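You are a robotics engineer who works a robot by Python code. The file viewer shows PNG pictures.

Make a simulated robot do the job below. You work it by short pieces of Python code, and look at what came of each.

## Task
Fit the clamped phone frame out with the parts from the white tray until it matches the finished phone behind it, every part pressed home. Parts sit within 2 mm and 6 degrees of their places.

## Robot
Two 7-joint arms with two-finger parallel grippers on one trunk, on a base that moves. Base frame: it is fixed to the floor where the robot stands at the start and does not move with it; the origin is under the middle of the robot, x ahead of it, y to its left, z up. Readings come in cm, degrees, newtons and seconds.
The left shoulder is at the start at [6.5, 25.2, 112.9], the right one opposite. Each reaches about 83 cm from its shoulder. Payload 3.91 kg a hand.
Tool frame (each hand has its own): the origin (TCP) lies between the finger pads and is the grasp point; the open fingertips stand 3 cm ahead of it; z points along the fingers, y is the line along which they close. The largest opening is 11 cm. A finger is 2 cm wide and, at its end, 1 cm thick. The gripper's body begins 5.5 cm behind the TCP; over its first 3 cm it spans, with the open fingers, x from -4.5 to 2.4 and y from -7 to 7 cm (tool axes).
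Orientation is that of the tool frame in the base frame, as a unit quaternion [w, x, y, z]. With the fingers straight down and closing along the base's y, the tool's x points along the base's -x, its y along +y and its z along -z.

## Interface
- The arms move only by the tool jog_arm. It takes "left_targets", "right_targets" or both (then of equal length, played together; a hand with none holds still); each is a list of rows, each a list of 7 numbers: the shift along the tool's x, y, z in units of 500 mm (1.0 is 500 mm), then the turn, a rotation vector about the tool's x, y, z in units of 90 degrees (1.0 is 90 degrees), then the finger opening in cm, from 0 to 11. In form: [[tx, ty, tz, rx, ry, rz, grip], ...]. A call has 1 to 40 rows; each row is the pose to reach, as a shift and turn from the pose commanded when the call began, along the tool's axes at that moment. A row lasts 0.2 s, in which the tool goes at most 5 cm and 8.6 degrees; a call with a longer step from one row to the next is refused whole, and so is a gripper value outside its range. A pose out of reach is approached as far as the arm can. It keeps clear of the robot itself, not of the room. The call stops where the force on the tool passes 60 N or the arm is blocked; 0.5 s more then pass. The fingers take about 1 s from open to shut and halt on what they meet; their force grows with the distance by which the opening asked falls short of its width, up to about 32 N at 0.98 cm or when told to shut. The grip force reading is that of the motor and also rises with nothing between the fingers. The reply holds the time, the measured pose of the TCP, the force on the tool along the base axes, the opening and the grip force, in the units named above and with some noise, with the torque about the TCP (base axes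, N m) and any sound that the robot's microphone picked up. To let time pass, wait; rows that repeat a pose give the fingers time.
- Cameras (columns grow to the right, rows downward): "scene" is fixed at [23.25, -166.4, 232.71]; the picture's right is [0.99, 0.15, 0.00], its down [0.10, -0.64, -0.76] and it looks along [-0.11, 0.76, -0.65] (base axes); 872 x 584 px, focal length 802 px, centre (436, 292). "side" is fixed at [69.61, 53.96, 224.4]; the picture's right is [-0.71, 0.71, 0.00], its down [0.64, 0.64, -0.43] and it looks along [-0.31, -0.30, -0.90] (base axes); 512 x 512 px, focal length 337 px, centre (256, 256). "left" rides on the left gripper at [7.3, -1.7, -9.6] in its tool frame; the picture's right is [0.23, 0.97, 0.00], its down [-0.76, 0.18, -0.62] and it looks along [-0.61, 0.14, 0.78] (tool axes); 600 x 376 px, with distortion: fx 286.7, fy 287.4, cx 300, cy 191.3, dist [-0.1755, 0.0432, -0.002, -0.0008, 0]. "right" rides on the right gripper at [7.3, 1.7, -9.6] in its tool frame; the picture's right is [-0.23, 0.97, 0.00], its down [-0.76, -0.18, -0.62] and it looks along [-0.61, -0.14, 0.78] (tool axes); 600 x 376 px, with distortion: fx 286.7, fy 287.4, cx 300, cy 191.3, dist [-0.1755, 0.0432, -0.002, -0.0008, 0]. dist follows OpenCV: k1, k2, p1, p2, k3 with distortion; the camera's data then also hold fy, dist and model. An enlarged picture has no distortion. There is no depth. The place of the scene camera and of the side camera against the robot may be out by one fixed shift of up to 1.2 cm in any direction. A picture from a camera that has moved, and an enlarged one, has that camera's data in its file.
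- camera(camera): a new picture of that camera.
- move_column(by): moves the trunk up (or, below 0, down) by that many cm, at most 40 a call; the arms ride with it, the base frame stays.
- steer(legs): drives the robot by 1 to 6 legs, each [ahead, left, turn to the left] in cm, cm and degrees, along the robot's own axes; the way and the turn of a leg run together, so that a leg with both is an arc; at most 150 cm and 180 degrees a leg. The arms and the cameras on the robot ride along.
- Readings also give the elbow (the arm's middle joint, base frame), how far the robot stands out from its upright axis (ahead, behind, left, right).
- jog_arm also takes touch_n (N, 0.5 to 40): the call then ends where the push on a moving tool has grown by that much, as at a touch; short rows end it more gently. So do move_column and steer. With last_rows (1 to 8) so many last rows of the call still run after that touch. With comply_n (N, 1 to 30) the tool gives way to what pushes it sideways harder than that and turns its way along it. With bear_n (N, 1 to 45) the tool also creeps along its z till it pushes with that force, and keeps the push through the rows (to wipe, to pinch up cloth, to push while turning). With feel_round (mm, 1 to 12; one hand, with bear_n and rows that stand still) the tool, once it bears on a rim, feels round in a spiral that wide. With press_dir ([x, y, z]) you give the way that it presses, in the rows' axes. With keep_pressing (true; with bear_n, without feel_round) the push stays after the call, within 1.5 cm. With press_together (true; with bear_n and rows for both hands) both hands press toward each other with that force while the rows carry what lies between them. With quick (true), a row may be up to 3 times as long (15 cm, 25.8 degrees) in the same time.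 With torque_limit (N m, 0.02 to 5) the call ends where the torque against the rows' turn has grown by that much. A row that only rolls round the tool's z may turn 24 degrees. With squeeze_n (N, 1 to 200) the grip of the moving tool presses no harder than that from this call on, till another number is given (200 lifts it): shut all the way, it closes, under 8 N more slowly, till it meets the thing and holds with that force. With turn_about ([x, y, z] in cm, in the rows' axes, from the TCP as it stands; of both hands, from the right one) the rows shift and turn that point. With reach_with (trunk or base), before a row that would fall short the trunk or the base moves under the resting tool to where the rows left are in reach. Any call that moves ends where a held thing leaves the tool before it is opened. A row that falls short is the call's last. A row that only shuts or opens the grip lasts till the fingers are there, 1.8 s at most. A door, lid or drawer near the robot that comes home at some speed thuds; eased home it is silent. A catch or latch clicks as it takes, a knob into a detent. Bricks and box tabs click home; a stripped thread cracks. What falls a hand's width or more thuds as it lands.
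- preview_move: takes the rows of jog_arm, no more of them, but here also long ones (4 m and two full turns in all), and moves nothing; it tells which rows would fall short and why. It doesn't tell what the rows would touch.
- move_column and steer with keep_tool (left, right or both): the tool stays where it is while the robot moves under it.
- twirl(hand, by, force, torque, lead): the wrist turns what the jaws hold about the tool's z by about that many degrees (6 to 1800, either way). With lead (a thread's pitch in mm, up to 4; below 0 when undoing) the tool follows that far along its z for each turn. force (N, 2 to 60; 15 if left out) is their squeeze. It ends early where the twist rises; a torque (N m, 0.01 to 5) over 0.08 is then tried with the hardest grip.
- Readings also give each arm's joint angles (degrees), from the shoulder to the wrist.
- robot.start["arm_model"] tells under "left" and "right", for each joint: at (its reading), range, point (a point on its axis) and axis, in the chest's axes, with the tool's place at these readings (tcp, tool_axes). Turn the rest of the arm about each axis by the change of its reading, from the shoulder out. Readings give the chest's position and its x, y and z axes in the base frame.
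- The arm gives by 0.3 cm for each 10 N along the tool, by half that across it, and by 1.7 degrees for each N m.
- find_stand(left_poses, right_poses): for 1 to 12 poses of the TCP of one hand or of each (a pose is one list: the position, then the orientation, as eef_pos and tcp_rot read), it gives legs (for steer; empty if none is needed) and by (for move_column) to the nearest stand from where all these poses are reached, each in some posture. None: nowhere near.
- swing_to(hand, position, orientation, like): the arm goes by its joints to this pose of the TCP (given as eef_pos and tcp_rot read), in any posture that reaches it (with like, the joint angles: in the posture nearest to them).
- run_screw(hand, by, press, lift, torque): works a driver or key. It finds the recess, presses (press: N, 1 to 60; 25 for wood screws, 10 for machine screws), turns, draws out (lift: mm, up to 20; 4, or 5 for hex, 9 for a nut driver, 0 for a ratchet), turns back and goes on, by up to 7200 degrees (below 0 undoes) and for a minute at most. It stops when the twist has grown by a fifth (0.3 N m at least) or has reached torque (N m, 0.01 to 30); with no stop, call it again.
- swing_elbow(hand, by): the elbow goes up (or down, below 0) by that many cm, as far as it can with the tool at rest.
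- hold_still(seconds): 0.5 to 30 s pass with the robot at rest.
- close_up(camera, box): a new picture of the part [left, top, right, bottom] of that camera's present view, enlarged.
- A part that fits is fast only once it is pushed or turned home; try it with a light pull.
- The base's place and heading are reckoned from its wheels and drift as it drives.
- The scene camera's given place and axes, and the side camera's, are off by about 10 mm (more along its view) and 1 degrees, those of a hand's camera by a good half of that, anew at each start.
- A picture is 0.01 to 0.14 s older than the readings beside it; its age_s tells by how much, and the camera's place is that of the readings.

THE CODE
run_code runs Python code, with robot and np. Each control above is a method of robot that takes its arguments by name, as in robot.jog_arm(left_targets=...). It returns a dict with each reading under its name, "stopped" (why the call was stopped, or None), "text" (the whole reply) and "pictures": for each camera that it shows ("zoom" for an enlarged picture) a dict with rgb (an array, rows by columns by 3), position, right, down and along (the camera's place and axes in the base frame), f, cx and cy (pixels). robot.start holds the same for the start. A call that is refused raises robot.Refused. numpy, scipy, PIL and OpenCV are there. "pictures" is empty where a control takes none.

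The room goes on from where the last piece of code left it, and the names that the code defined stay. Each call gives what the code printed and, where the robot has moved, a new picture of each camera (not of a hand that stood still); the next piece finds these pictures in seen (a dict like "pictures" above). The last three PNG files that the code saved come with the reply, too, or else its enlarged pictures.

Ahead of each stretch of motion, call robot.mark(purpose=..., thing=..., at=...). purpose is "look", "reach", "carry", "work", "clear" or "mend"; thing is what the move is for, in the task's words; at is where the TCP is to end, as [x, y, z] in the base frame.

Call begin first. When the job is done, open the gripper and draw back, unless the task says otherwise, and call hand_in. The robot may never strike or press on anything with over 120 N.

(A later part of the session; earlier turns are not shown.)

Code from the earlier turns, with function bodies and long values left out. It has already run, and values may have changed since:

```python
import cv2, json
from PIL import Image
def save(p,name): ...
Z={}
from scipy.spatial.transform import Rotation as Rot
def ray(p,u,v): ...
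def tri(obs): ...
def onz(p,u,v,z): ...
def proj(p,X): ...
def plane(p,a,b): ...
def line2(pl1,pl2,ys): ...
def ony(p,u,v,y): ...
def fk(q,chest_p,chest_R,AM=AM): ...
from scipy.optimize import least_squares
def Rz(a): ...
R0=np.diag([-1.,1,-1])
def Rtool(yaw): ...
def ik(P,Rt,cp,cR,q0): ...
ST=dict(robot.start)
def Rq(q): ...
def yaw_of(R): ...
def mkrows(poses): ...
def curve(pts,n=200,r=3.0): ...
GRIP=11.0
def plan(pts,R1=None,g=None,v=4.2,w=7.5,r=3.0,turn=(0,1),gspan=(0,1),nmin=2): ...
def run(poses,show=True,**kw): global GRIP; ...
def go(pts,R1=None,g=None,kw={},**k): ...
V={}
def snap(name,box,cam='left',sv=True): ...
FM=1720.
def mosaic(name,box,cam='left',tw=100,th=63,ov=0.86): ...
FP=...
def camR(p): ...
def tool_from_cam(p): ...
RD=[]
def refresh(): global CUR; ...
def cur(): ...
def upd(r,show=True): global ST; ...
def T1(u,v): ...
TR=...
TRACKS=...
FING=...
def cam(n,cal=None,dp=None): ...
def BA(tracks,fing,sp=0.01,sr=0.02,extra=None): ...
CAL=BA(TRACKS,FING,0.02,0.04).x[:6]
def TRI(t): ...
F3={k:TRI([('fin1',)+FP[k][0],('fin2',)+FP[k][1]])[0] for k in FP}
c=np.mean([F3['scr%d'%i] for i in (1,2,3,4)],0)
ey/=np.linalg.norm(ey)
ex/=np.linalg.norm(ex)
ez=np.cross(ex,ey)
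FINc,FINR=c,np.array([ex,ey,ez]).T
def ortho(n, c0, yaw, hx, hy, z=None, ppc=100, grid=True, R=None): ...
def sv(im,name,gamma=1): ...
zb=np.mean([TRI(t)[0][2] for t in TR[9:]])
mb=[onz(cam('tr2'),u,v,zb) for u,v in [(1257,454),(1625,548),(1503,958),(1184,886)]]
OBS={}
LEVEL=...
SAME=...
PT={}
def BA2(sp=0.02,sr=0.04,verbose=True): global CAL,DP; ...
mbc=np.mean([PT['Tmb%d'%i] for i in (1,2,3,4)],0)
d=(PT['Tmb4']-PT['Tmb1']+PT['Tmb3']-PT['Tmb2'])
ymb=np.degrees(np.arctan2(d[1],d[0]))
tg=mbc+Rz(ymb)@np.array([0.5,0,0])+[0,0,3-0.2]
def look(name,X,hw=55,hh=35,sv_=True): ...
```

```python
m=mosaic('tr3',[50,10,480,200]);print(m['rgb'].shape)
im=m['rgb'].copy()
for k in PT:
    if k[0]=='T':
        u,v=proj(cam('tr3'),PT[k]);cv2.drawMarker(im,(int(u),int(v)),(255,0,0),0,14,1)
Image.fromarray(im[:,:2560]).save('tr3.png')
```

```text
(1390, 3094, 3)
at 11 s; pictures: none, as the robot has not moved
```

View /workdir/runs/start0/tr3.png

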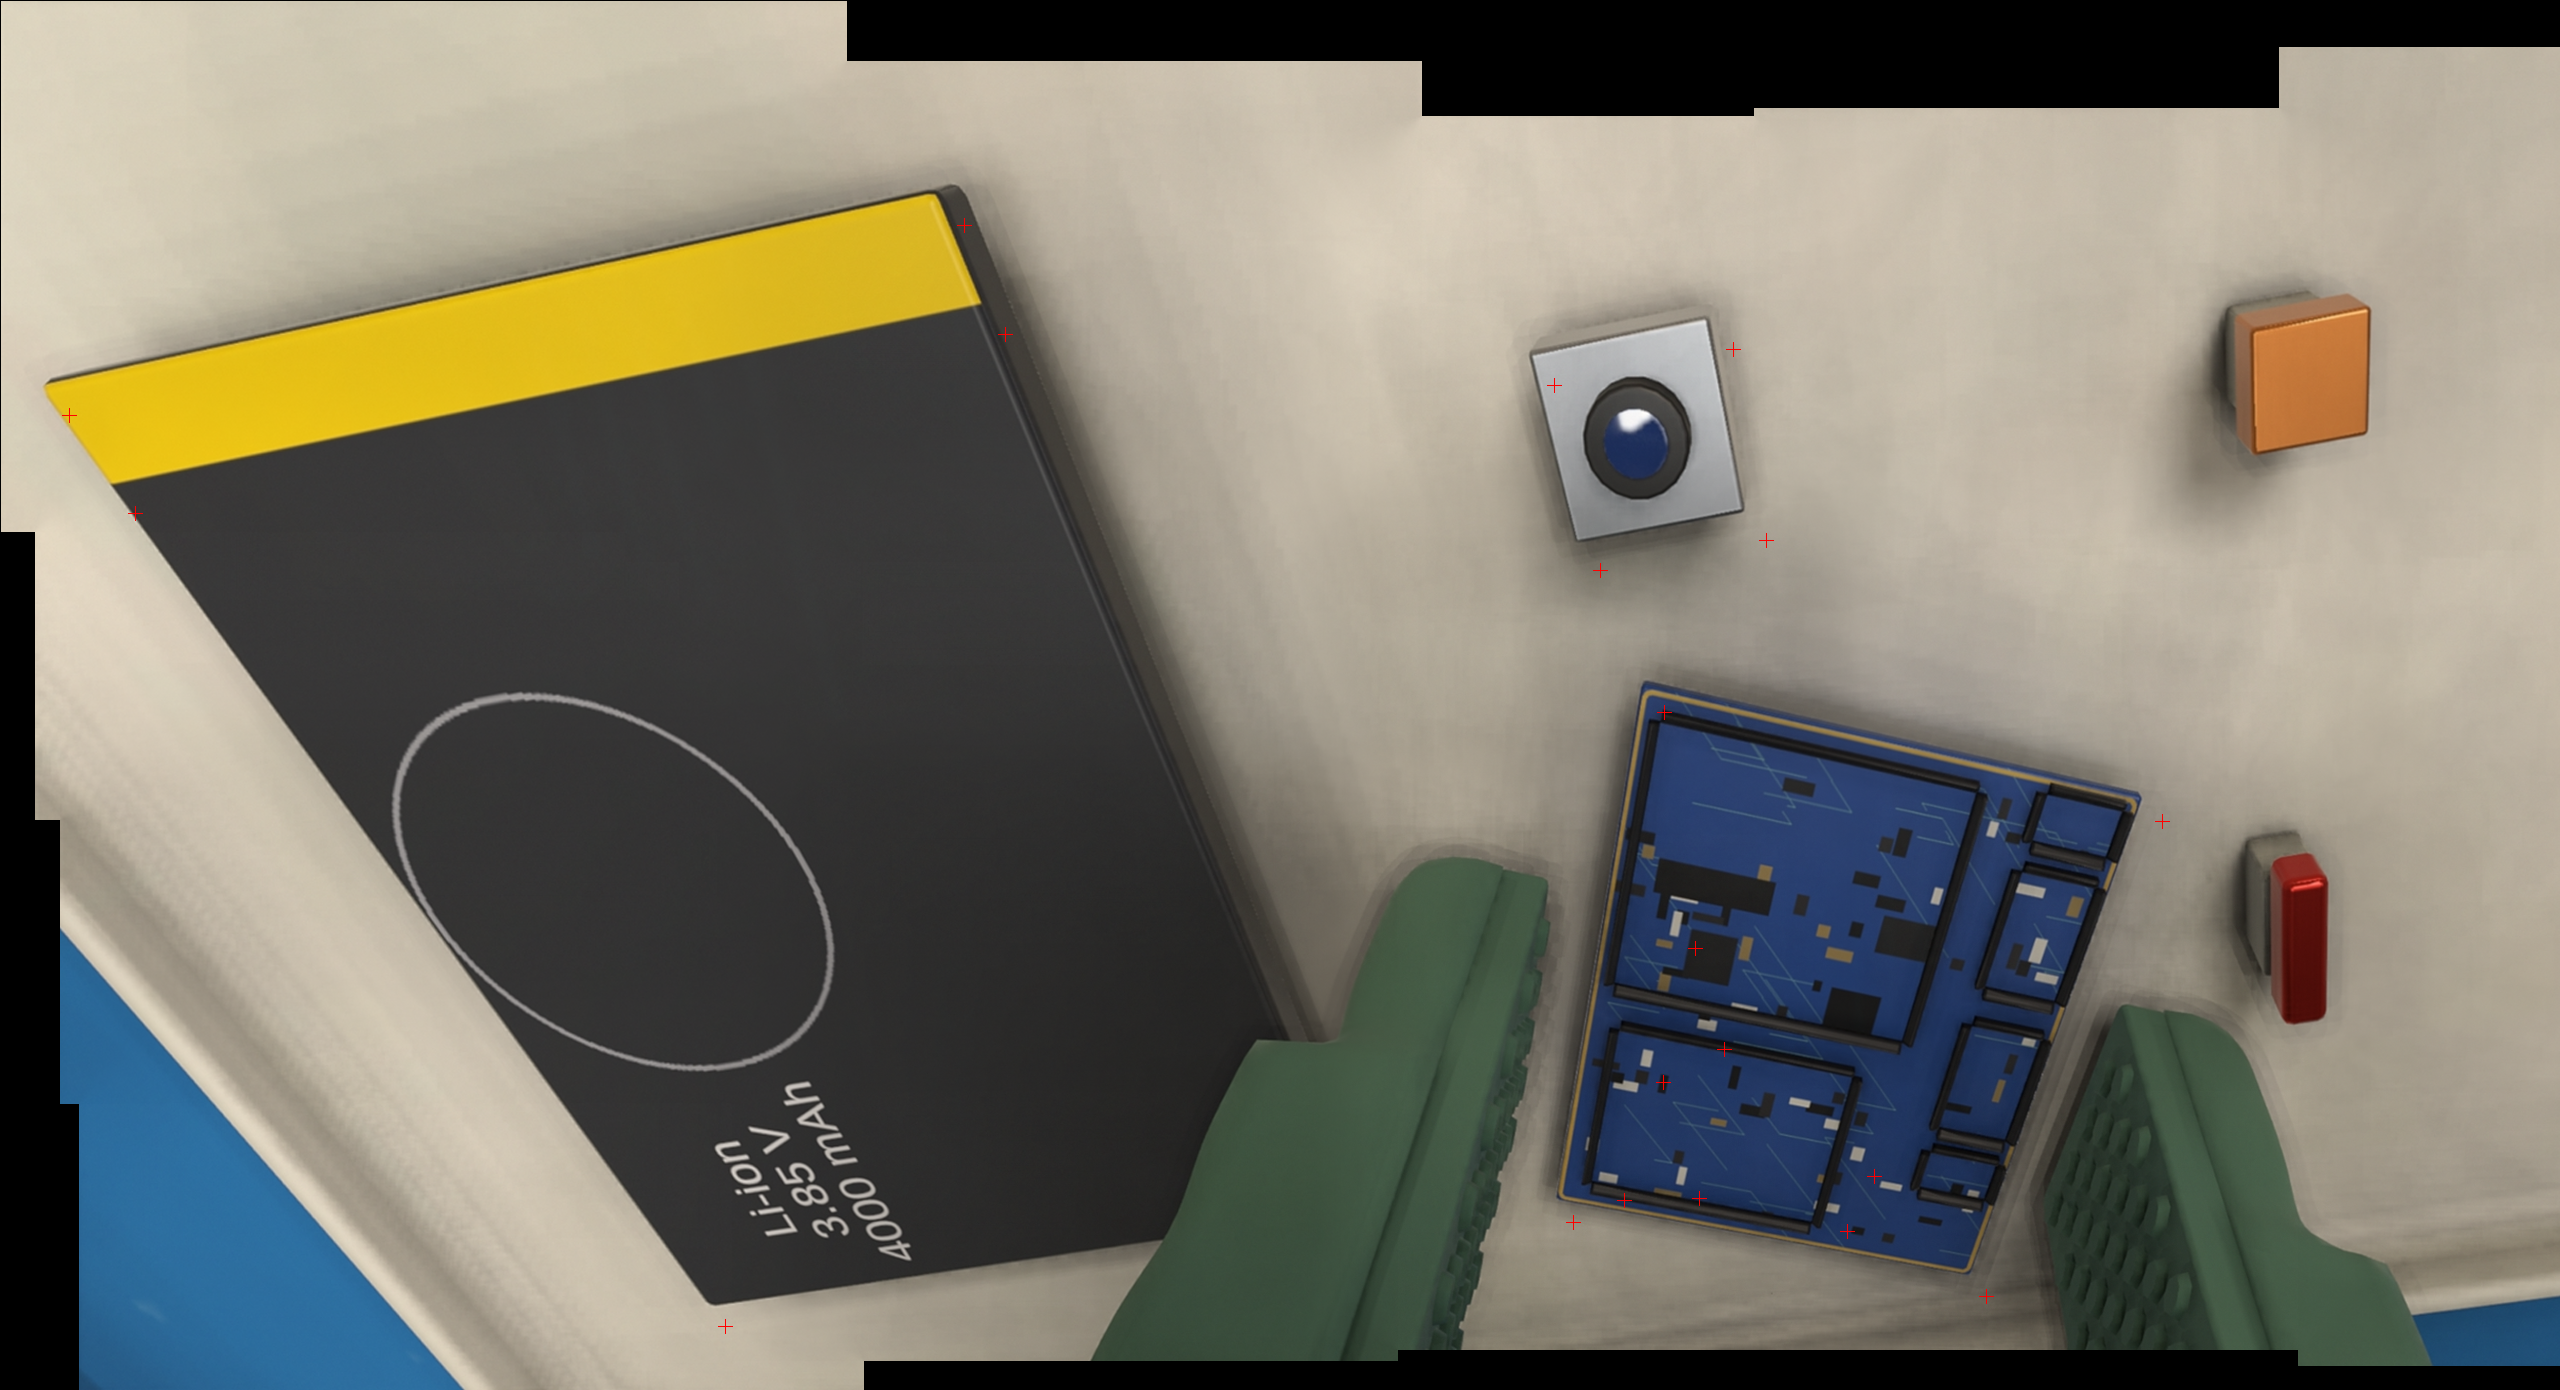

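```python
o3={'Tbat_y1':(936,194),'Tbat_y2':(981,303),'Tbat_y3':(111,484),'Tbat_y4':(44,386),'Tbatfar':(712,1305),'Tmc1':(1708,318),'Tmc2':(1744,511),'Tmc3':(1577,541),'Tmc4':(1530,353),'Tmb1':(1643,687),'Tmb2':(2141,796),'Tmb3':(1970,1274),'Tmb4':(1557,1199),'Tch1':(1707,1025),'Tch2':(1682,1175),'Tch3':(1608,1178),'Tch4':(1647,1058),'Tch5':(1676,923),'Tch6':(1857,1153),'Tch7':(1832,1208)}
for k,uv in o3.items(): OBS[k]=[o for o in OBS[k] if o[0]!='tr3']+[('tr3',)+uv]
for i,(a,b) in enumerate(zip([(1689,181),(1771,165),(1774,259),(1694,274)],[(2252,331),(2370,308),(2368,432),(2256,453)])): OBS['Tor%d'%i]=[('tr2',)+a,('tr3',)+b]
LEVEL.append(['Tor%d'%i for i in range(4)])
s=BA2(0.1,0.3)
for n in ['tr1','tr2','tr3']:
    P,R=cam(n,dp=DP[n])['tcp'];P0,R0_=cam(n)['tcp'];print(n,'true',P,yaw_of(R).round(2),np.degrees(R[:2,2]),'read',P0,yaw_of(R0_).round(2),np.degrees(R0_[:2,2]))
print(PT['Tmb1'],PT['Tbat_y1'])
```

```text
cal [-0.478, 0.147, 0.746, 0.184, 0.028, -0.026, 0.97, 0.083] sd [0.05, 0.049, 0.061, 0.165, 0.186, 0.126, 0.01, 0.021] rms 0.3056804481590561 max 1.491341842159159
fin1 [-0.016, 0.03, -0.029, 0.08, 0.031, -0.015]
fin2 [0.016, -0.03, 0.029, 0.01, -0.013, -0.028]
tr1 [0.01, 0.016, 0.002, -0.071, 0.079, 0.035]
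tr2 [0.031, -0.101, -0.043, -0.078, 0.018, -0.021]
tr3 [-0.042, 0.08, 0.042, 0.132, -0.056, -0.032]
tr1 true [ 78.07 -11.23  97.07] -40.27 [-0.24  0.11] read [ 78.06 -11.25  97.07] -40.3 [-0.16  0.18]
tr2 true [75.28 -2.79 95.1 ] 54.78 [ 0.21 -0.15] read [75.25 -2.69 95.14] 54.8 [ 0.23 -0.07]
tr3 true [75.41 -3.35 89.19] 54.23 [-0.32 -0.07] read [75.45 -3.43 89.15] 54.26 [-0.38 -0.2 ]
[75.35 -6.48 86.26] [ 77.77 -10.59  86.53]
at 11 s; pictures: none, as the robot has not moved
```

```python
for nm,a,b,n in [('fin scene',[(414,127),(497,141)],[(367,397),(455,412)],'a'),('fin side',[(362,357),(316,391)],[(187,112),(143,144)],'sa'),('fr scene',[(391,146),(478,158)],[(412,432),(504,445)],'b'),('fr side',[(350,382),(302,425)],[(169,120),(121,158)],'sb')]:
    print(nm,[round(np.mean([np.linalg.norm(onz(Z[n],*a[i],z)-onz(Z[n],*b[i],z)) for i in (0,1)]),3) for z in (86.8,87.4)])
print('hand',np.linalg.norm(PT['Fscr1']-PT['Fscr3']),np.linalg.norm(PT['Fmb1']-PT['Fmb4']),np.linalg.norm(PT['Fmb3']-PT['Fmb4']))
print('fin move read',cam('fin2')['tcp'][0]-cam('fin1')['tcp'][0],'cmd',np.array([56,25,97])-[59,36.11,97.73])
P,R=cam('tr3',dp=DP['tr3'])['tcp']
print(np.array([R.T@(PT['Tmb%d'%i]-P) for i in (1,2,3,4)]))
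```

```text
fin scene [np.float64(17.742), np.float64(17.669)]
fin side [np.float64(17.71), np.float64(17.633)]
fr scene [np.float64(17.772), np.float64(17.699)]
fr side [np.float64(17.714), np.float64(17.637)]
hand 17.745273247879464 4.386256330564804 3.5958383942626906
fin move read [ -3.16 -11.19  -0.76] cmd [ -3.   -11.11  -0.73]
[[ 2.56 -1.79  2.94]
 [ 2.6   1.8   2.95]
 [-1.81  1.83  2.93]
 [-1.83 -1.76  2.92]]
at 11 s; pictures: none, as the robot has not moved
```

```python
CUR=cam('tr3',dp=DP['tr3'])['tcp']
_tfc=tool_from_cam
def tool_from_cam(p): return (p['C'][0].copy(),p['C'][1].copy()) if 'C' in p else _tfc(p)
_mosaic=mosaic
def mosaic(name,box,**k):
    m=_mosaic(name,box,**k);m['C']=cur();return m
def reading():
    p,R=_tfc(robot.camera(camera='left')['pictures']['left']);return p,R
def run(poses,show=True,gain=0.15,**kw):
    global GRIP,CUR,ST
    r=robot.jog_arm(left_targets=mkrows(poses),**kw);GRIP=poses[-1][2]
    ST={**ST,**{k:v for k,v in r.items() if k!='pictures'}}
    p,R=reading();P1,R1,_=poses[-1];P1=np.array(P1,float)
    dp=p-P1;dr=Rot.from_matrix(R@R1.T).as_rotvec()
    g=1.0 if (r['stopped'] or np.linalg.norm(dp)>0.45 or 'bear_n' in kw) else gain
    CUR=(P1+g*dp,Rot.from_rotvec(g*dr).as_matrix()@R1);RD.append((P1,R1,p,R,np.array(ST['left_eef_pos'])))
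    if show:
        extra=[l for l in r['text'].split('\n') if not l.startswith(('left_','right_','t:','trunk','robot x','stands','chest','left joints allow'))]
        print('t',ST['t'],'cmd',P1,'read-cmd',dp,np.array(ST['left_eef_pos'])-P1,'rot',np.degrees(dr),'F',ST['left_wrist_force'],'w',ST['left_width'],'gf',ST['left_grip_force'],'stop',r['stopped'],extra)
    return r
P,R=cur();P2=P+[0,0,-0.12]
r=run([(P2,R,4.3),(P2,R,0)],squeeze_n=8)
m=look('mb_h',P2+[0,0,-2.8],60,58)
```

```text
t 12.3 cmd [75.41 -3.35 89.07] read-cmd [ 0.11 -0.05 -0.03] [-0.08  0.1   0.03] rot [-0.11  0.   -0.06] F [0.7, -0.3, -0.4] w 3.55 gf 5.7 stop None []
at 12 s; pictures: scene, left, side, mb_h.png
```

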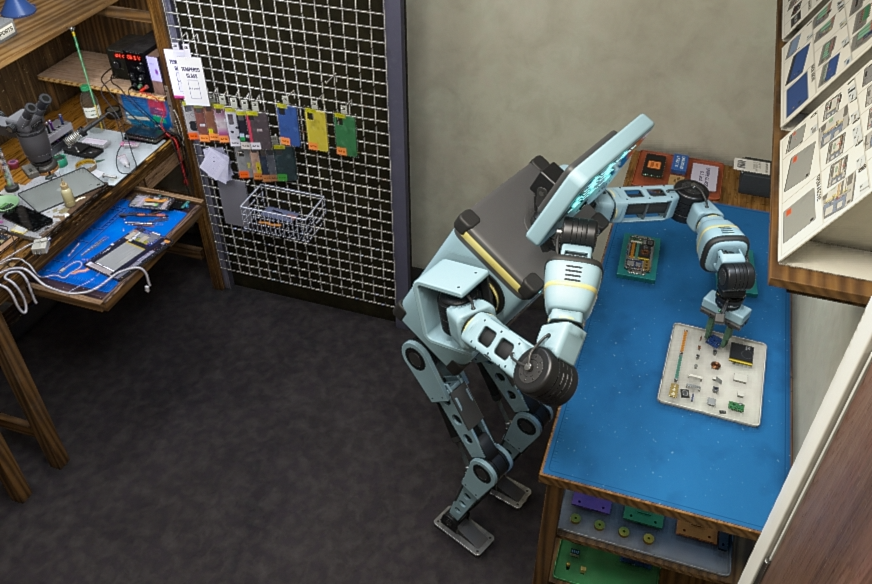

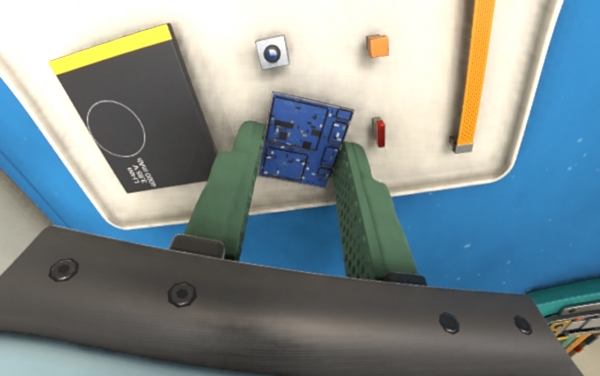

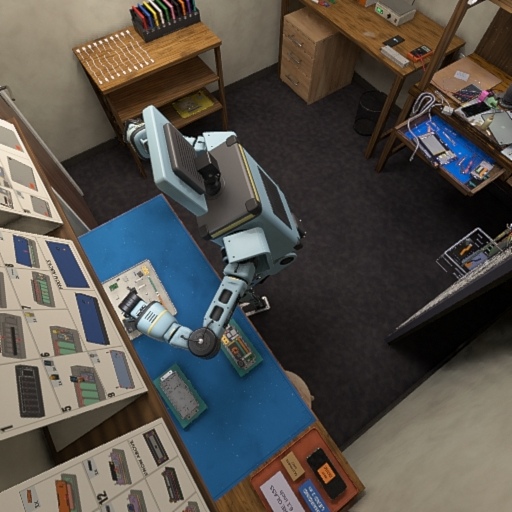

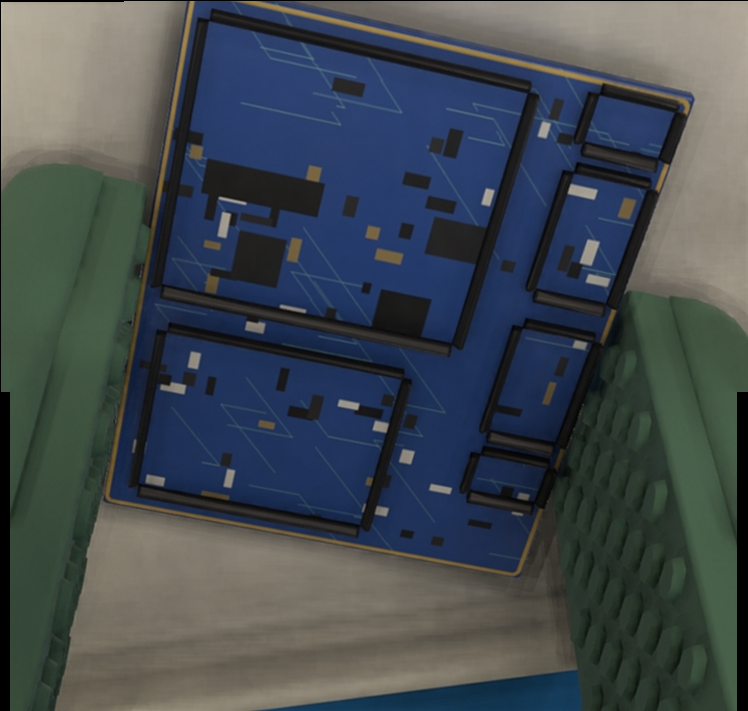

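```python
P,R=cur()
robot.mark(purpose='carry',thing='blue main board',at=[86,18,99])
r=go([P+[0,0,5],(86,18,99)],Rtool(-5),turn=(0.12,1),r=3)
m=mosaic('fr1',[235,0,570,200]);save(m,'fr1.png');print(m['rgb'].shape)
```

```text
t 15.1 cmd [86. 18. 99.] read-cmd [ 0.11  0.16 -0.01] [0.15 0.27 0.1 ] rot [-0.03 -0.24  0.55] F [-0.2, 0.1, 0.3] w 3.55 gf 5.8 stop None []
(1486, 2436, 3)
at 15 s; pictures: scene, left, side
```

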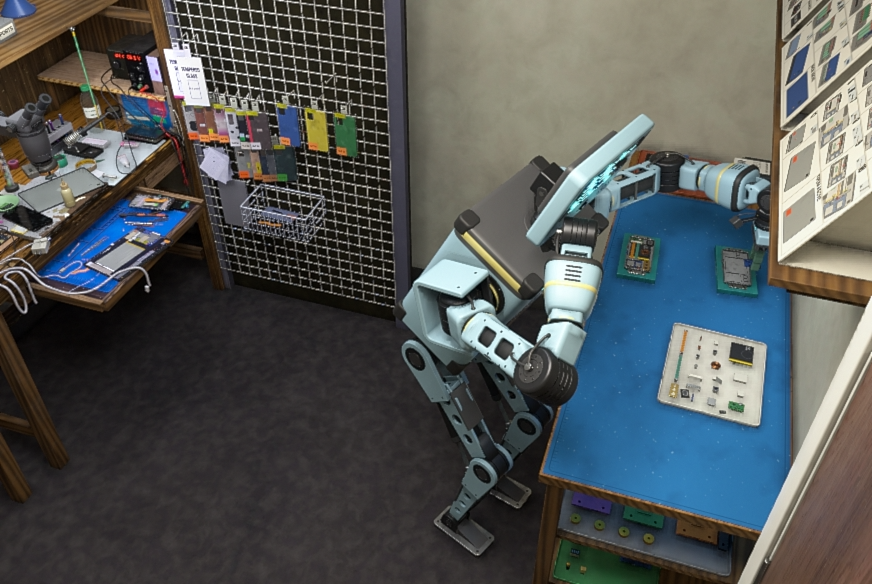

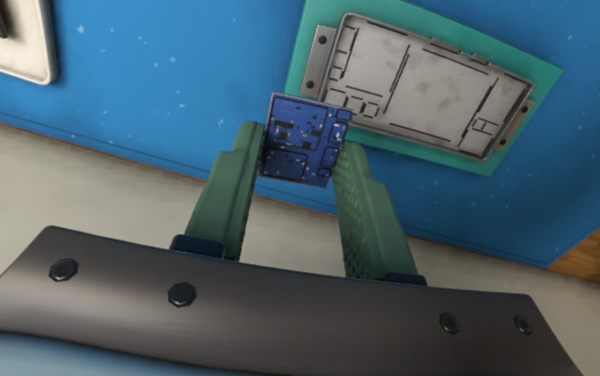

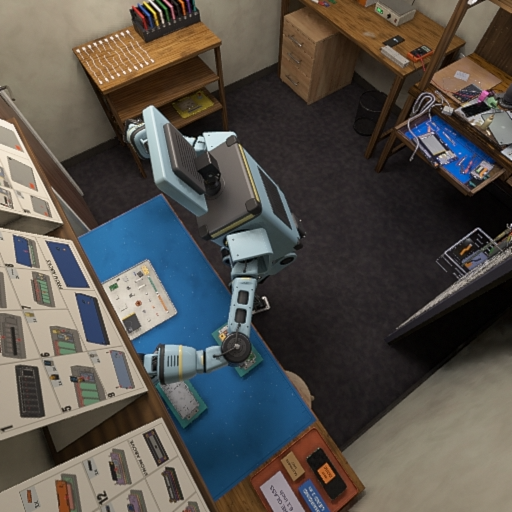

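View /workdir/runs/start0/fr1.png

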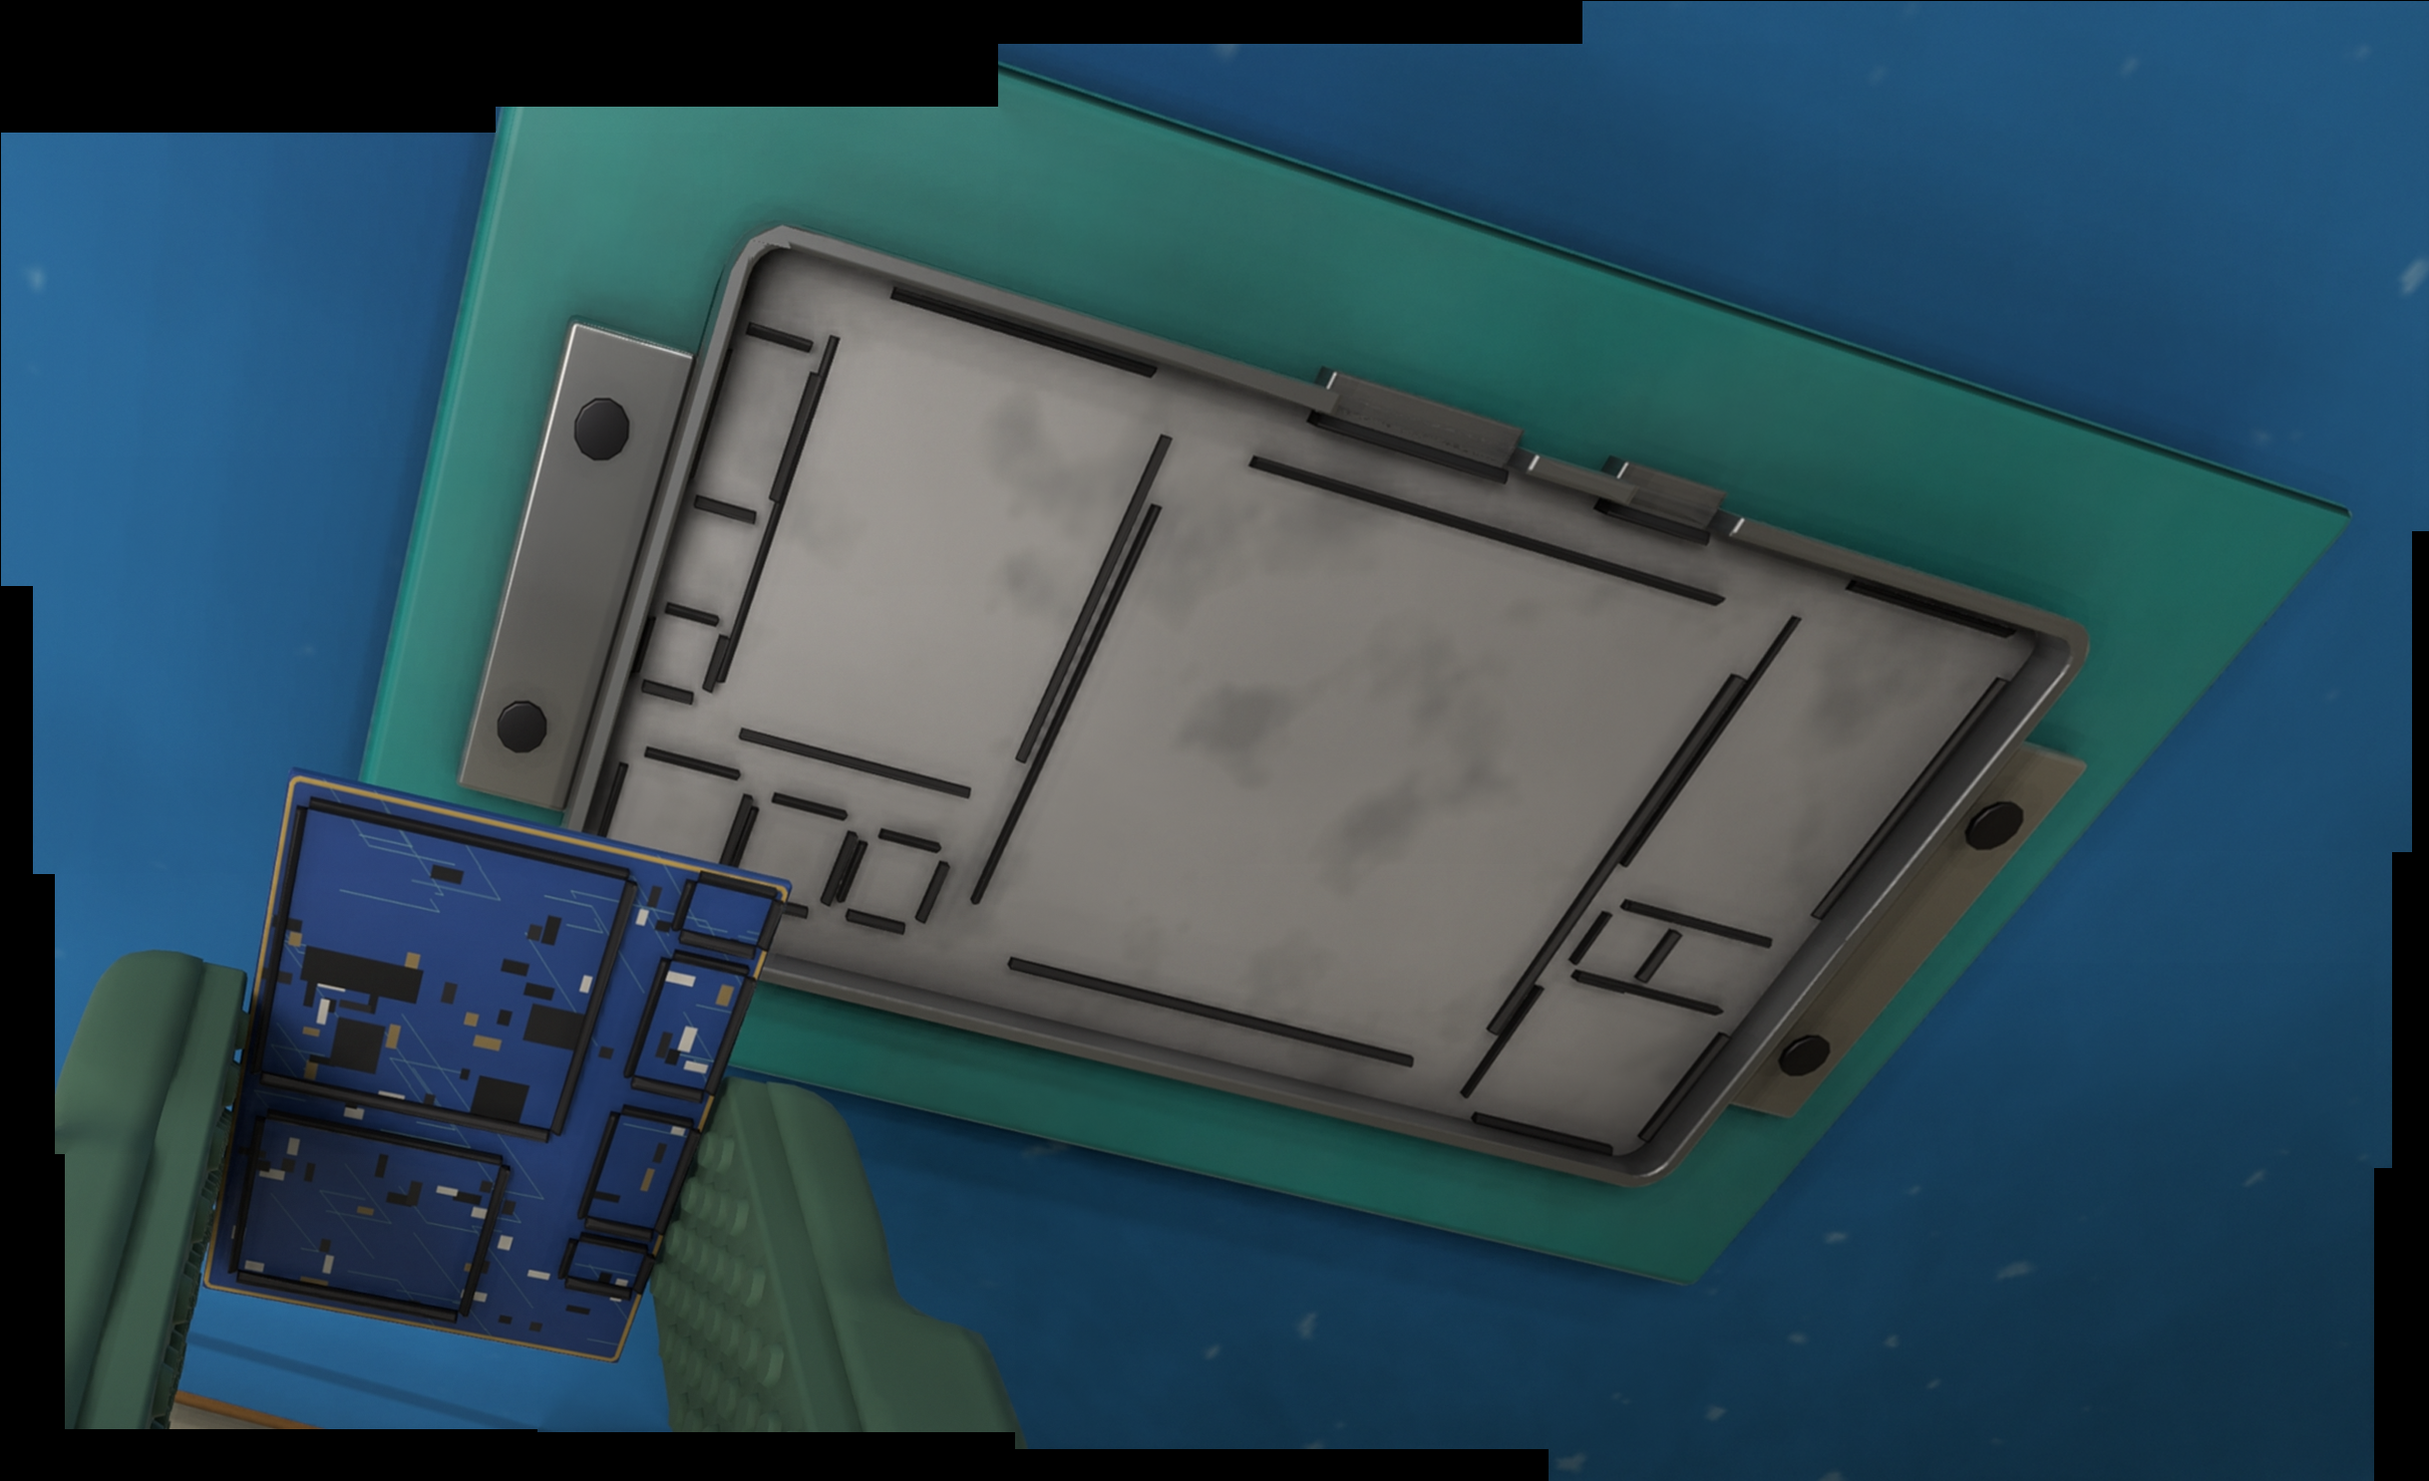

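```python
s=BA2(0.08,0.15,verbose=False)
F3={k:tri([(cam('fin1',dp=DP['fin1']),*FP[k][0]),(cam('fin2',dp=DP['fin2']),*FP[k][1])])[0] for k in FP}
c=np.mean([F3['scr%d'%i] for i in (1,2,3,4)],0);ey=(F3['scr3']+F3['scr4']-F3['scr1']-F3['scr2']);SC=17.68/(np.linalg.norm(ey)/2);print(SC)
ey/=np.linalg.norm(ey);ex=(F3['scr2']+F3['scr4']-F3['scr1']-F3['scr3']);ex-=ey*(ex@ey);ex/=np.linalg.norm(ex);ez=np.cross(ex,ey);FINR=np.array([ex,ey,ez]).T;FINc=c
FIN={k:SC*(FINR.T@(F3[k]-c)) for k in FP}
def local_cam(p,c,R,sc=1):
    return {**p,'position':sc*(R.T@(p['position']-c)),'right':R.T@p['right'],'down':R.T@p['down'],'along':R.T@p['along']}
FC={n:local_cam(cam(n,dp=DP[n]),FINc,FINR,SC) for n in('fin1','fin2')}
print({k:FIN[k].round(2).tolist() for k in FIN})
def pnp(n,X,uv,c0,yaw0,tilt_sd=0.25,z_sd=None,R0_=None):
    p=cam(n) if isinstance(n,str) else n;X=np.array(X,float);uv=np.array(uv,float)
    def pose(x): return x[:3],Rot.from_rotvec(np.radians([x[4],x[5],0])).as_matrix()@Rz(x[3])@(np.eye(3) if R0_ is None else R0_)
    def f(x):
        c,R=pose(x);return np.r_[(proj(p,c+X@R.T)-uv).ravel()/1.2,x[4:]/tilt_sd,[(x[2]-c0[2])/z_sd if z_sd else 0]]
    s=least_squares(f,np.r_[c0,yaw0,0,0]);print('pnp',s.x.round(3).tolist(),'res px',(s.fun[:-3]*1.2).round(1))
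    return pose(s.x)
SCR=np.array([[-1.607,-8.84,0],[1.607,-8.84,0],[-1.607,8.84,0],[1.607,8.84,0]])
FRc,FRR=pnp('fr1',SCR,[(603,431),(523,729),(2000,828),(1810,1059)],[84.6,27.9,87.3],-5)
sv(ortho('fr1',FRc,0,(-4.5,4.5),(-8.5,8.5),z=-0.12,R=FRR,ppc=120),'o2.png',0.6)
```

```text
cal [-0.473, 0.151, 0.747, 0.199, 0.005, -0.015, 0.97, 0.083] sd [0.043, 0.04, 0.057, 0.129, 0.136, 0.116, 0.01, 0.021] rms 0.3179309544624071 max 1.4942847224849791
0.9967854343110437
{'scr1': [-1.61, -8.84, 0.01], 'scr2': [1.61, -8.84, -0.01], 'scr3': [-1.61, 8.84, -0.01], 'scr4': [1.61, 8.84, 0.01], 'clampA1': [-2.44, -9.4, -0.09], 'clampA2': [2.46, -9.39, -0.07], 'clampB1': [-2.46, 9.42, -0.14], 'clampB2': [2.48, 9.43, -0.1], 'shL_d1': [-2.92, -6.13, 0.2], 'shL_d5': [-2.92, -4.52, 0.19], 'shL_d6': [-1.41, -6.13, 0.2], 'shL_d10': [-1.41, -4.52, 0.2], 'shL_c1': [-3.14, -6.42, 0.15], 'shL_c2': [-3.16, -4.23, 0.19], 'shL_c3': [-1.19, -4.21, 0.24], 'shL_c4': [-1.18, -6.42, 0.19], 'shS_d1': [-0.46, -6.03, 0.2], 'shS_d4': [-0.46, -4.81, 0.21], 'shS_d5': [0.44, -6.03, 0.21], 'shS_d8': [0.45, -4.81, 0.2], 'shS_c1': [-0.68, -6.32, 0.16], 'shS_c2': [-0.7, -4.52, 0.2], 'shS_c3': [0.68, -4.51, 0.21], 'shS_c4': [0.7, -6.33, 0.17], 'brM_d1': [-3.12, -3.41, 0.43], 'brM_d2': [-0.01, -3.41, 0.43], 'brM_c1': [-3.25, -3.75, 0.41], 'brM_c2': [-3.25, -3.08, 0.38], 'brM_c3': [0.12, -3.07, 0.45], 'brM_c4': [0.13, -3.75, 0.44], 'brS_d1': [-3.11, 5.42, 0.42], 'brS_d2': [-0.0, 5.42, 0.41], 'brS_c1': [-3.26, 5.09, 0.42], 'brS_c2': [-3.26, 5.77, 0.37], 'brS_c3': [0.12, 5.76, 0.43], 'brS_c4': [0.13, 5.09, 0.41], 'mb1': [-3.39, -6.61, -0.09], 'mb3': [0.97, -3.02, -0.08], 'mb4': [0.98, -6.61, -0.07], 'sb1': [-3.37, 5.03, -0.13], 'sb2': [-3.39, 7.63, -0.11], 'sb3': [0.29, 7.64, -0.13], 'sb4': [0.25, 5.04, -0.05], 'gold1':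 [1.44, -7.6, 0.39], 'gold2': [1.43, -3.14, 0.39], 'gold4': [3.29, -7.62, 0.39], 'bat_y1': [-2.87, -2.59, 0.2], 'bat_y2': [-2.89, -2.03, 0.25], 'bat_y3': [2.87, -2.03, 0.26], 'bat_y4': [2.85, -2.57, 0.27], 'coil': [1.37, 0.99, 0.33], 'ring': [1.32, 0.99, 0.26], 'motor': [0.87, 5.61, 0.21], 'or1': [0.07, -7.64, 0.26], 'or2': [0.04, -6.95, 0.3], 'or3': [0.72, -6.94, 0.33], 'or4': [0.72, -7.61, 0.34], 'ear': [-2.02, -7.29, 0.27], 'spk': [2.36, 6.31, 0.44], 'spk2': [1.38, 7.53, 0.36], 'red': [-3.83, 2.6, 0.5], 'blue': [-3.86, -0.41, 0.44], 'usb': [-0.65, 7.28, 0.19], 'lensL': [2.33, -6.73, 0.52], 'lensM': [2.35, -5.18, 0.5], 'lensS': [2.36, -3.82, 0.51], 'wall_n1': [-3.78, -1.61, 0.17], 'wall_n2': [-3.79, 3.28, 0.35], 'rib_b1': [-3.03, -1.91, -0.14], 'rib_b2': [-3.05, 3.92, -0.1]}
pnp [84.845, 27.61, 87.275, -5.673, 0.076, 0.021] res px [-0.1 -0.4  0.2  0.5 -0.1  0.  -0.  -0. ]
at 15 s; pictures: none, as the robot has not moved
```

View /workdir/runs/start0/o2.png

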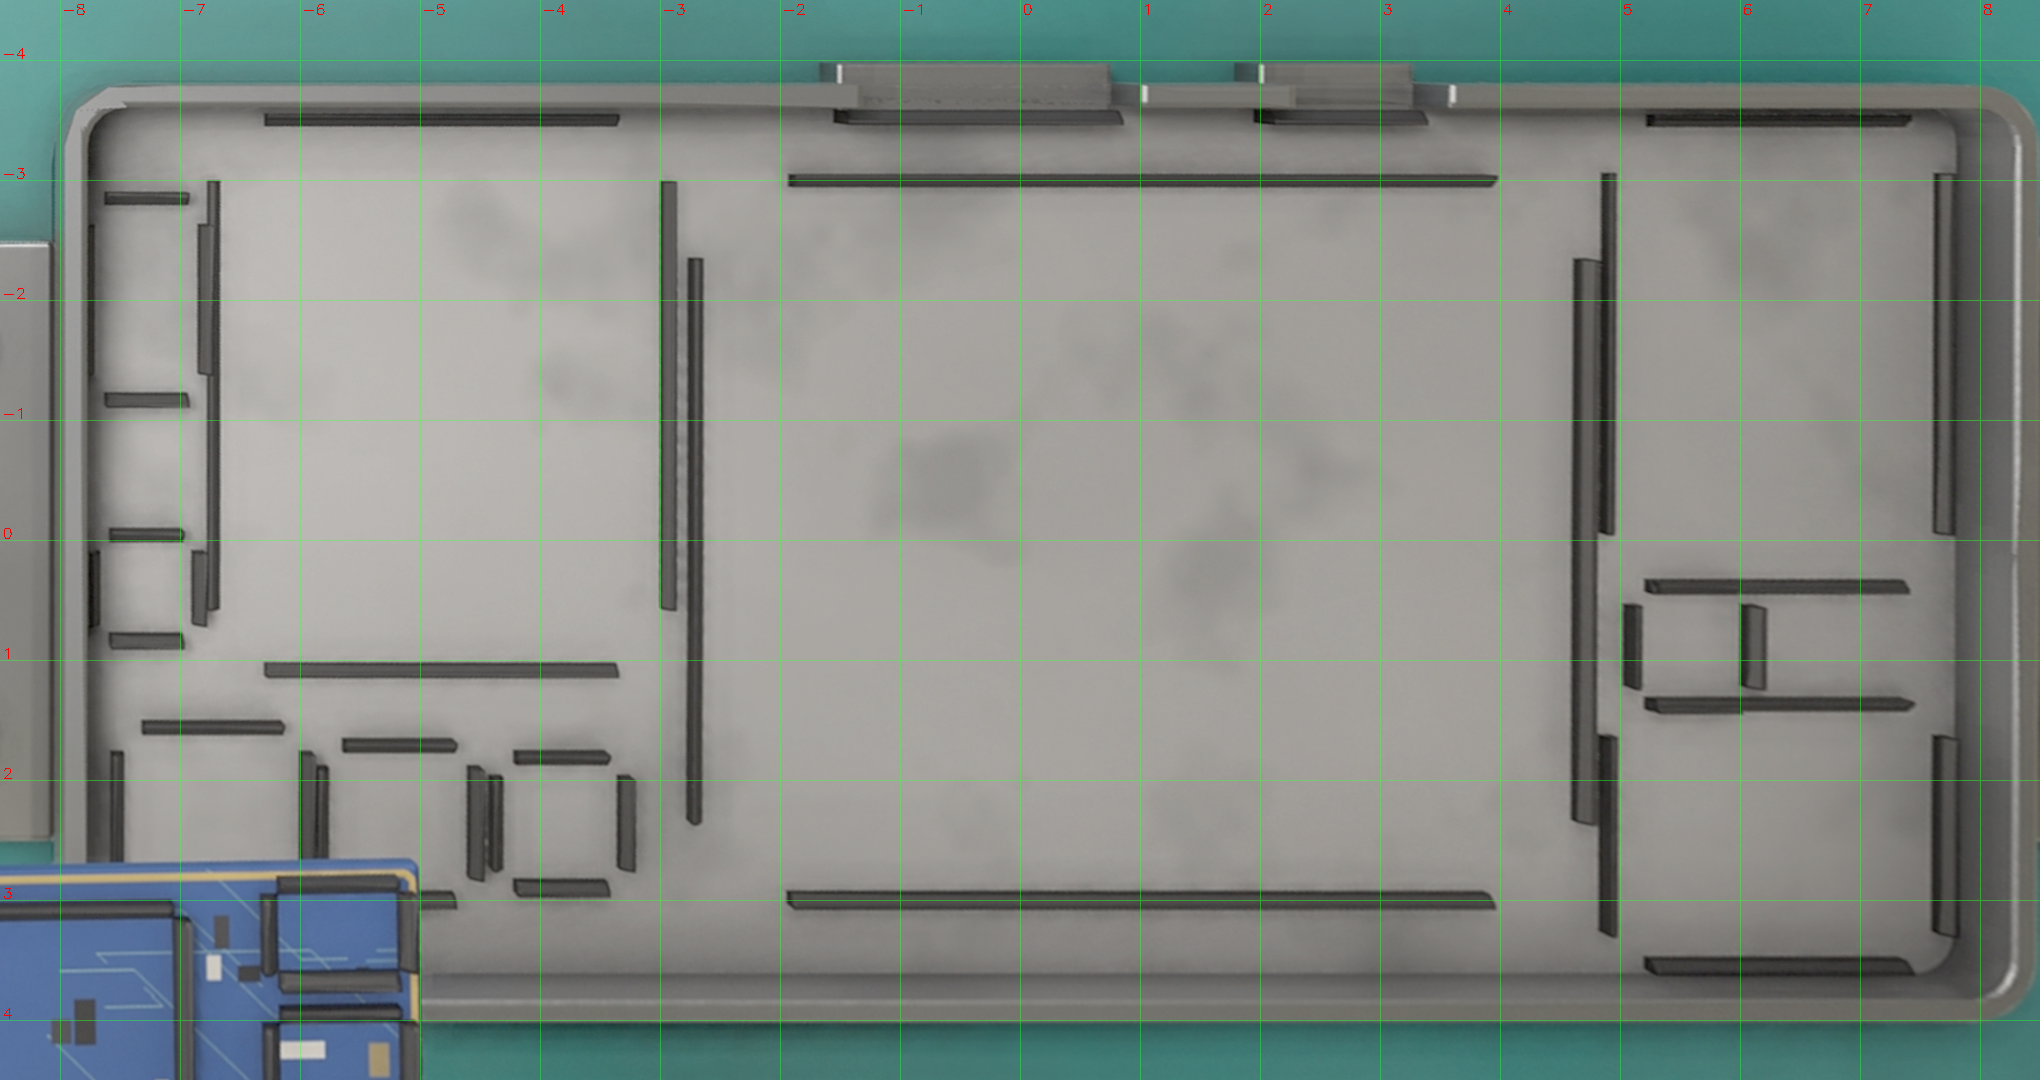

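```python
from scipy.ndimage import map_coordinates, gaussian_filter
mbc=np.mean([PT['Tmb%d'%i] for i in (1,2,3,4)],0);d=(PT['Tmb4']-PT['Tmb1']+PT['Tmb3']-PT['Tmb2']);ymb=np.degrees(np.arctan2(d[1],d[0]))
MB={k:SC*(Rz(-ymb)@(PT['T'+k]-mbc)) for k in ['mb1','mb2','mb3','mb4']+['ch%d'%i for i in range(1,8)]}
ob={'mb1':(292,776),'mb2':(796,886),'mb3':(621,1368),'mb4':(204,1293),'ch1':(355,1117),'ch2':(329,1268),'ch3':(255,1271),'ch4':(294,1150),'ch5':(324,1015),'ch6':(506,1247),'ch7':(481,1301)}
def toolcam(n):
    # camera in a tool frame turned so that z is up and x points away from the camera
    p=cam(n);P,R=p['tcp'];return local_cam(p,P,R@R0)
hc,hR=pnp(toolcam('fr1'),[MB[k] for k in ob],list(ob.values()),[-.4,0,-2.8],0,tilt_sd=1)
def find_disc(p,c,R,r=0.3,rng=0.5,ppc=100):
    h=r+rng+0.15;im=ortho(p,c,0,(-h,h),(-h,h),R=R,ppc=ppc,grid=False).astype(np.float32)
    g=np.log(im.mean(2)+8);n=int((r+0.12)*ppc);yy,xx=np.mgrid[-n:n+1,-n:n+1];d=np.hypot(xx,yy)/ppc
    T=np.clip((d-r)/0.03,-1,1).astype(np.float32);M=(d<r+0.12).astype(np.float32)
    cc=cv2.matchTemplate(g,T,cv2.TM_CCOEFF_NORMED,mask=M);cc[~np.isfinite(cc)]=0;i,j=np.unravel_index(cc.argmax(),cc.shape);q=cc.max();ctr=np.array([i+n,j+n],float)
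    an=np.linspace(0,2*np.pi,72,endpoint=False);D=np.c_[np.cos(an),np.sin(an)];rs=np.arange(r-0.08,r+0.08,0.0025)*ppc;gs=gaussian_filter(im.mean(2),0.8)
    for it in range(2):
        pr=map_coordinates(gs,[ctr[0]+np.outer(D[:,0],rs),ctr[1]+np.outer(D[:,1],rs)],order=1);e=rs[np.gradient(pr,axis=1).argmax(1)]
        s=least_squares(lambda x:e-(x[2]+D@x[:2]),[0,0,r*ppc],loss='cauchy',f_scale=0.7);ctr+=s.x[:2]
    off=ctr/ppc-h
    return proj(p,c+R[:,0]*off[0]+R[:,1]*off[1]),q,s.x[2]/ppc,float(np.std(s.fun))/ppc
for n,p,c_,R_ in [('fr1',cam('fr1'),FRc,FRR),('fin1',FC['fin1'],np.zeros(3),np.eye(3)),('fin2',FC['fin2'],np.zeros(3),np.eye(3))]:
    for X in SCR: print(n,proj(p,c_+R_@X),find_disc(p,c_+R_@X,R_))
```

```text
pnp [-0.428, -0.001, -2.728, 0.211, -0.438, -0.178] res px [-0.7 -0.7 -0.4  0.6 -0.6 -0.3 -0.9 -0.5  0.2  0.2  1.   0.3  0.1 -0.   0.1  0.7  0.4 -0.1  1.  -0.5 -0.1  0.5]
fr1 [602.9  430.59] (array([602.96, 430.45]), np.float32(0.9114584), np.float64(0.2966625778910776), 0.0035721288287340262)
fr1 [523.2  729.47] (array([523.  , 728.98]), np.float32(0.9218107), np.float64(0.2987390869489433), 0.004515419454028131)
fr1 [1999.93  828.01] (array([1999.85,  828.67]), np.float32(0.8460417), np.float64(0.3062433691746616), 0.023202161950425036)
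fr1 [1809.98 1058.98] (array([1808.89, 1059.01]), np.float32(0.8578697), np.float64(0.3131924580288764), 0.01890036840638644)
fin1 [167.46 203.1 ] (array([167.41, 203.04]), np.float32(0.7999006), np.float64(0.3091693666678246), 0.009035263663467252)
fin1 [263.57 560.3 ] (array([263.63, 560.53]), np.float32(0.81911397), np.float64(0.3109972203757026), 0.009756754702817507)
fin1 [1959.08  611.53] (array([1958.97,  611.81]), np.float32(0.92120034), np.float64(0.2994451787262003), 0.012452686884943802)
fin1 [1871.79  890.86] (array([1871.62,  891.4 ]), np.float32(0.9072433), np.float64(0.30127544825176594), 0.0152264392491049)
fin2 [329.13 638.87] (array([328.95, 639.2 ]), np.float32(0.90887326), np.float64(0.29994790810465516), 0.0051464696166156395)
fin2 [300.95 920.92] (array([300.51, 921.22]), np.float32(0.879405), np.float64(0.30319785543360145), 0.0062729446120676135)
fin2 [1838.38  951.2 ] (array([1837.83,  951.27]), np.float32(0.85981643), np.float64(0.30761116738328964), 0.024603761807220112)
fin2 [1678.87 1178.46] (array([1678.79, 1178.71]), np.float32(0.8628875), np.float64(0.311093362590824), 0.016120082831771677)
at 15 s; pictures: none, as the robot has not moved
```

```python
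def frame_fix(name,use=(0,1,2,3),tilt_sd=0.2):
    # re-locate the frame in the present commanded-pose coordinates from its clamp screws
    global FRc,FRR
    c=dict(robot.camera(camera='left')['pictures']['left']);c['C']=cur();cc=cam(c);Xs=[];uv=[];ps=[]
    for i in use:
        X=FRc+FRR@SCR[i];Xc=camR(cc).T@(X-cc['position'])
        if Xc[2]<1 or np.hypot(*Xc[:2])/Xc[2]>1.5: continue
        u,v=cv2.projectPoints(Xc.reshape(1,3),np.zeros(3),np.zeros(3),np.array([[286.7,0,300],[0,287.4,191.3],[0,0,1]]),np.array([-0.1755,0.0432,-0.002,-0.0008,0]))[0].ravel()
        if not(8<u<592 and 6<v<290): continue
        l=int(np.clip(u-50,0,500));t=int(np.clip(v-31,0,313));p=cam(mosaic(name+'_s%d'%i,[l,t,l+100,t+63]))
        w,q,rr,sd=find_disc(p,X,FRR)
        ok=q>0.68 and 0.27<rr<0.33 and sd<0.032
        if ok: Xs.append(SCR[i]);uv.append(w-[p['cx'],p['cy']])
        print('  screw',i,'q%.2f r%.3f sd%.3f'%(q,rr,sd),'ok' if ok else 'NO',end=';')
    print()
    if len(Xs)<2: print('too few screws');return False
    p={**cc,'f':FM,'cx':0,'cy':0};old=FRc.copy()
    FRc,FRR=pnp(p,Xs,uv,FRc,np.degrees(np.arctan2(FRR[1,0],FRR[0,0])),tilt_sd=tilt_sd,z_sd=0.1);print('  frame moved',FRc-old)
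    return True
def tcp_for(seat,hc,hR,dz=0,yaw=0,level=False):
    # pose of the TCP that brings the held part's reference point to seat (frame coordinates), the part turned by yaw in the frame
    Rp=FRR@Rz(yaw);hy=Rz(np.degrees(np.arctan2(hR[1,0],hR[0,0])));Ru=Rp@(hR.T if level else hy.T)
    return FRc+FRR@(np.array(seat,float)+[0,0,dz])-Ru@np.array(hc),Ru@R0
def draw(p,polys,name,col=(255,0,0),gamma=0.7,im=None):
    im=(255*(p['rgb']/255.)**gamma).astype(np.uint8).copy() if im is None else im
    for X in polys: cv2.polylines(im,[(proj(p,X)*16).astype(np.int32)],True,col,1,cv2.LINE_AA,4)
    if name: Image.fromarray(im).save(name)
    return im
def rect(cx,cy,sx,sy,z): return np.array([[cx-sx/2,cy-sy/2,z],[cx+sx/2,cy-sy/2,z],[cx+sx/2,cy+sy/2,z],[cx-sx/2,cy+sy/2,z]])
def W(X): return FRc+np.array(X,float)@FRR.T
seat=[-1.21,-4.82,-0.06+0.27]
P1,R1=tcp_for(seat,hc,hR,1.0);print(P1)
robot.mark(purpose='carry',thing='blue main board',at=list(P1-[0,0,1]))
r=go([P1+[0,0,2],P1],R1,v=2.5)
frame_fix('mbf')
m=look('mb_p',W(seat),70,60,False);draw(cam('mb_p'),[W(rect(-1.21,-4.82,4.37,3.58,-0.2))],'mb_p.png')
print(tcp_for(seat,hc,hR,1.0)[0]-cur()[0],yaw_of(tcp_for(seat,hc,hR,1.0)[1])-yaw_of(cur()[1]))
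```

```text
[83.59 22.88 91.21]
t 17.0 cmd [83.59 22.88 91.21] read-cmd [-0.17 -0.03  0.21] [-0.17 -0.07  0.09] rot [-0.08 -0.29  0.44] F [0.3, -0.7, 0.3] w 3.55 gf 5.5 stop None []
  screw 0 q0.89 r0.302 sd0.007 ok;  screw 1 q0.38 r0.299 sd0.047 NO;  screw 2 q0.78 r0.294 sd0.037 NO;  screw 3 q0.80 r0.301 sd0.034 NO;
too few screws
[ 0.03  0.   -0.03] -0.06669897325586671
at 17 s; pictures: scene, left, side, mb_p.png
```

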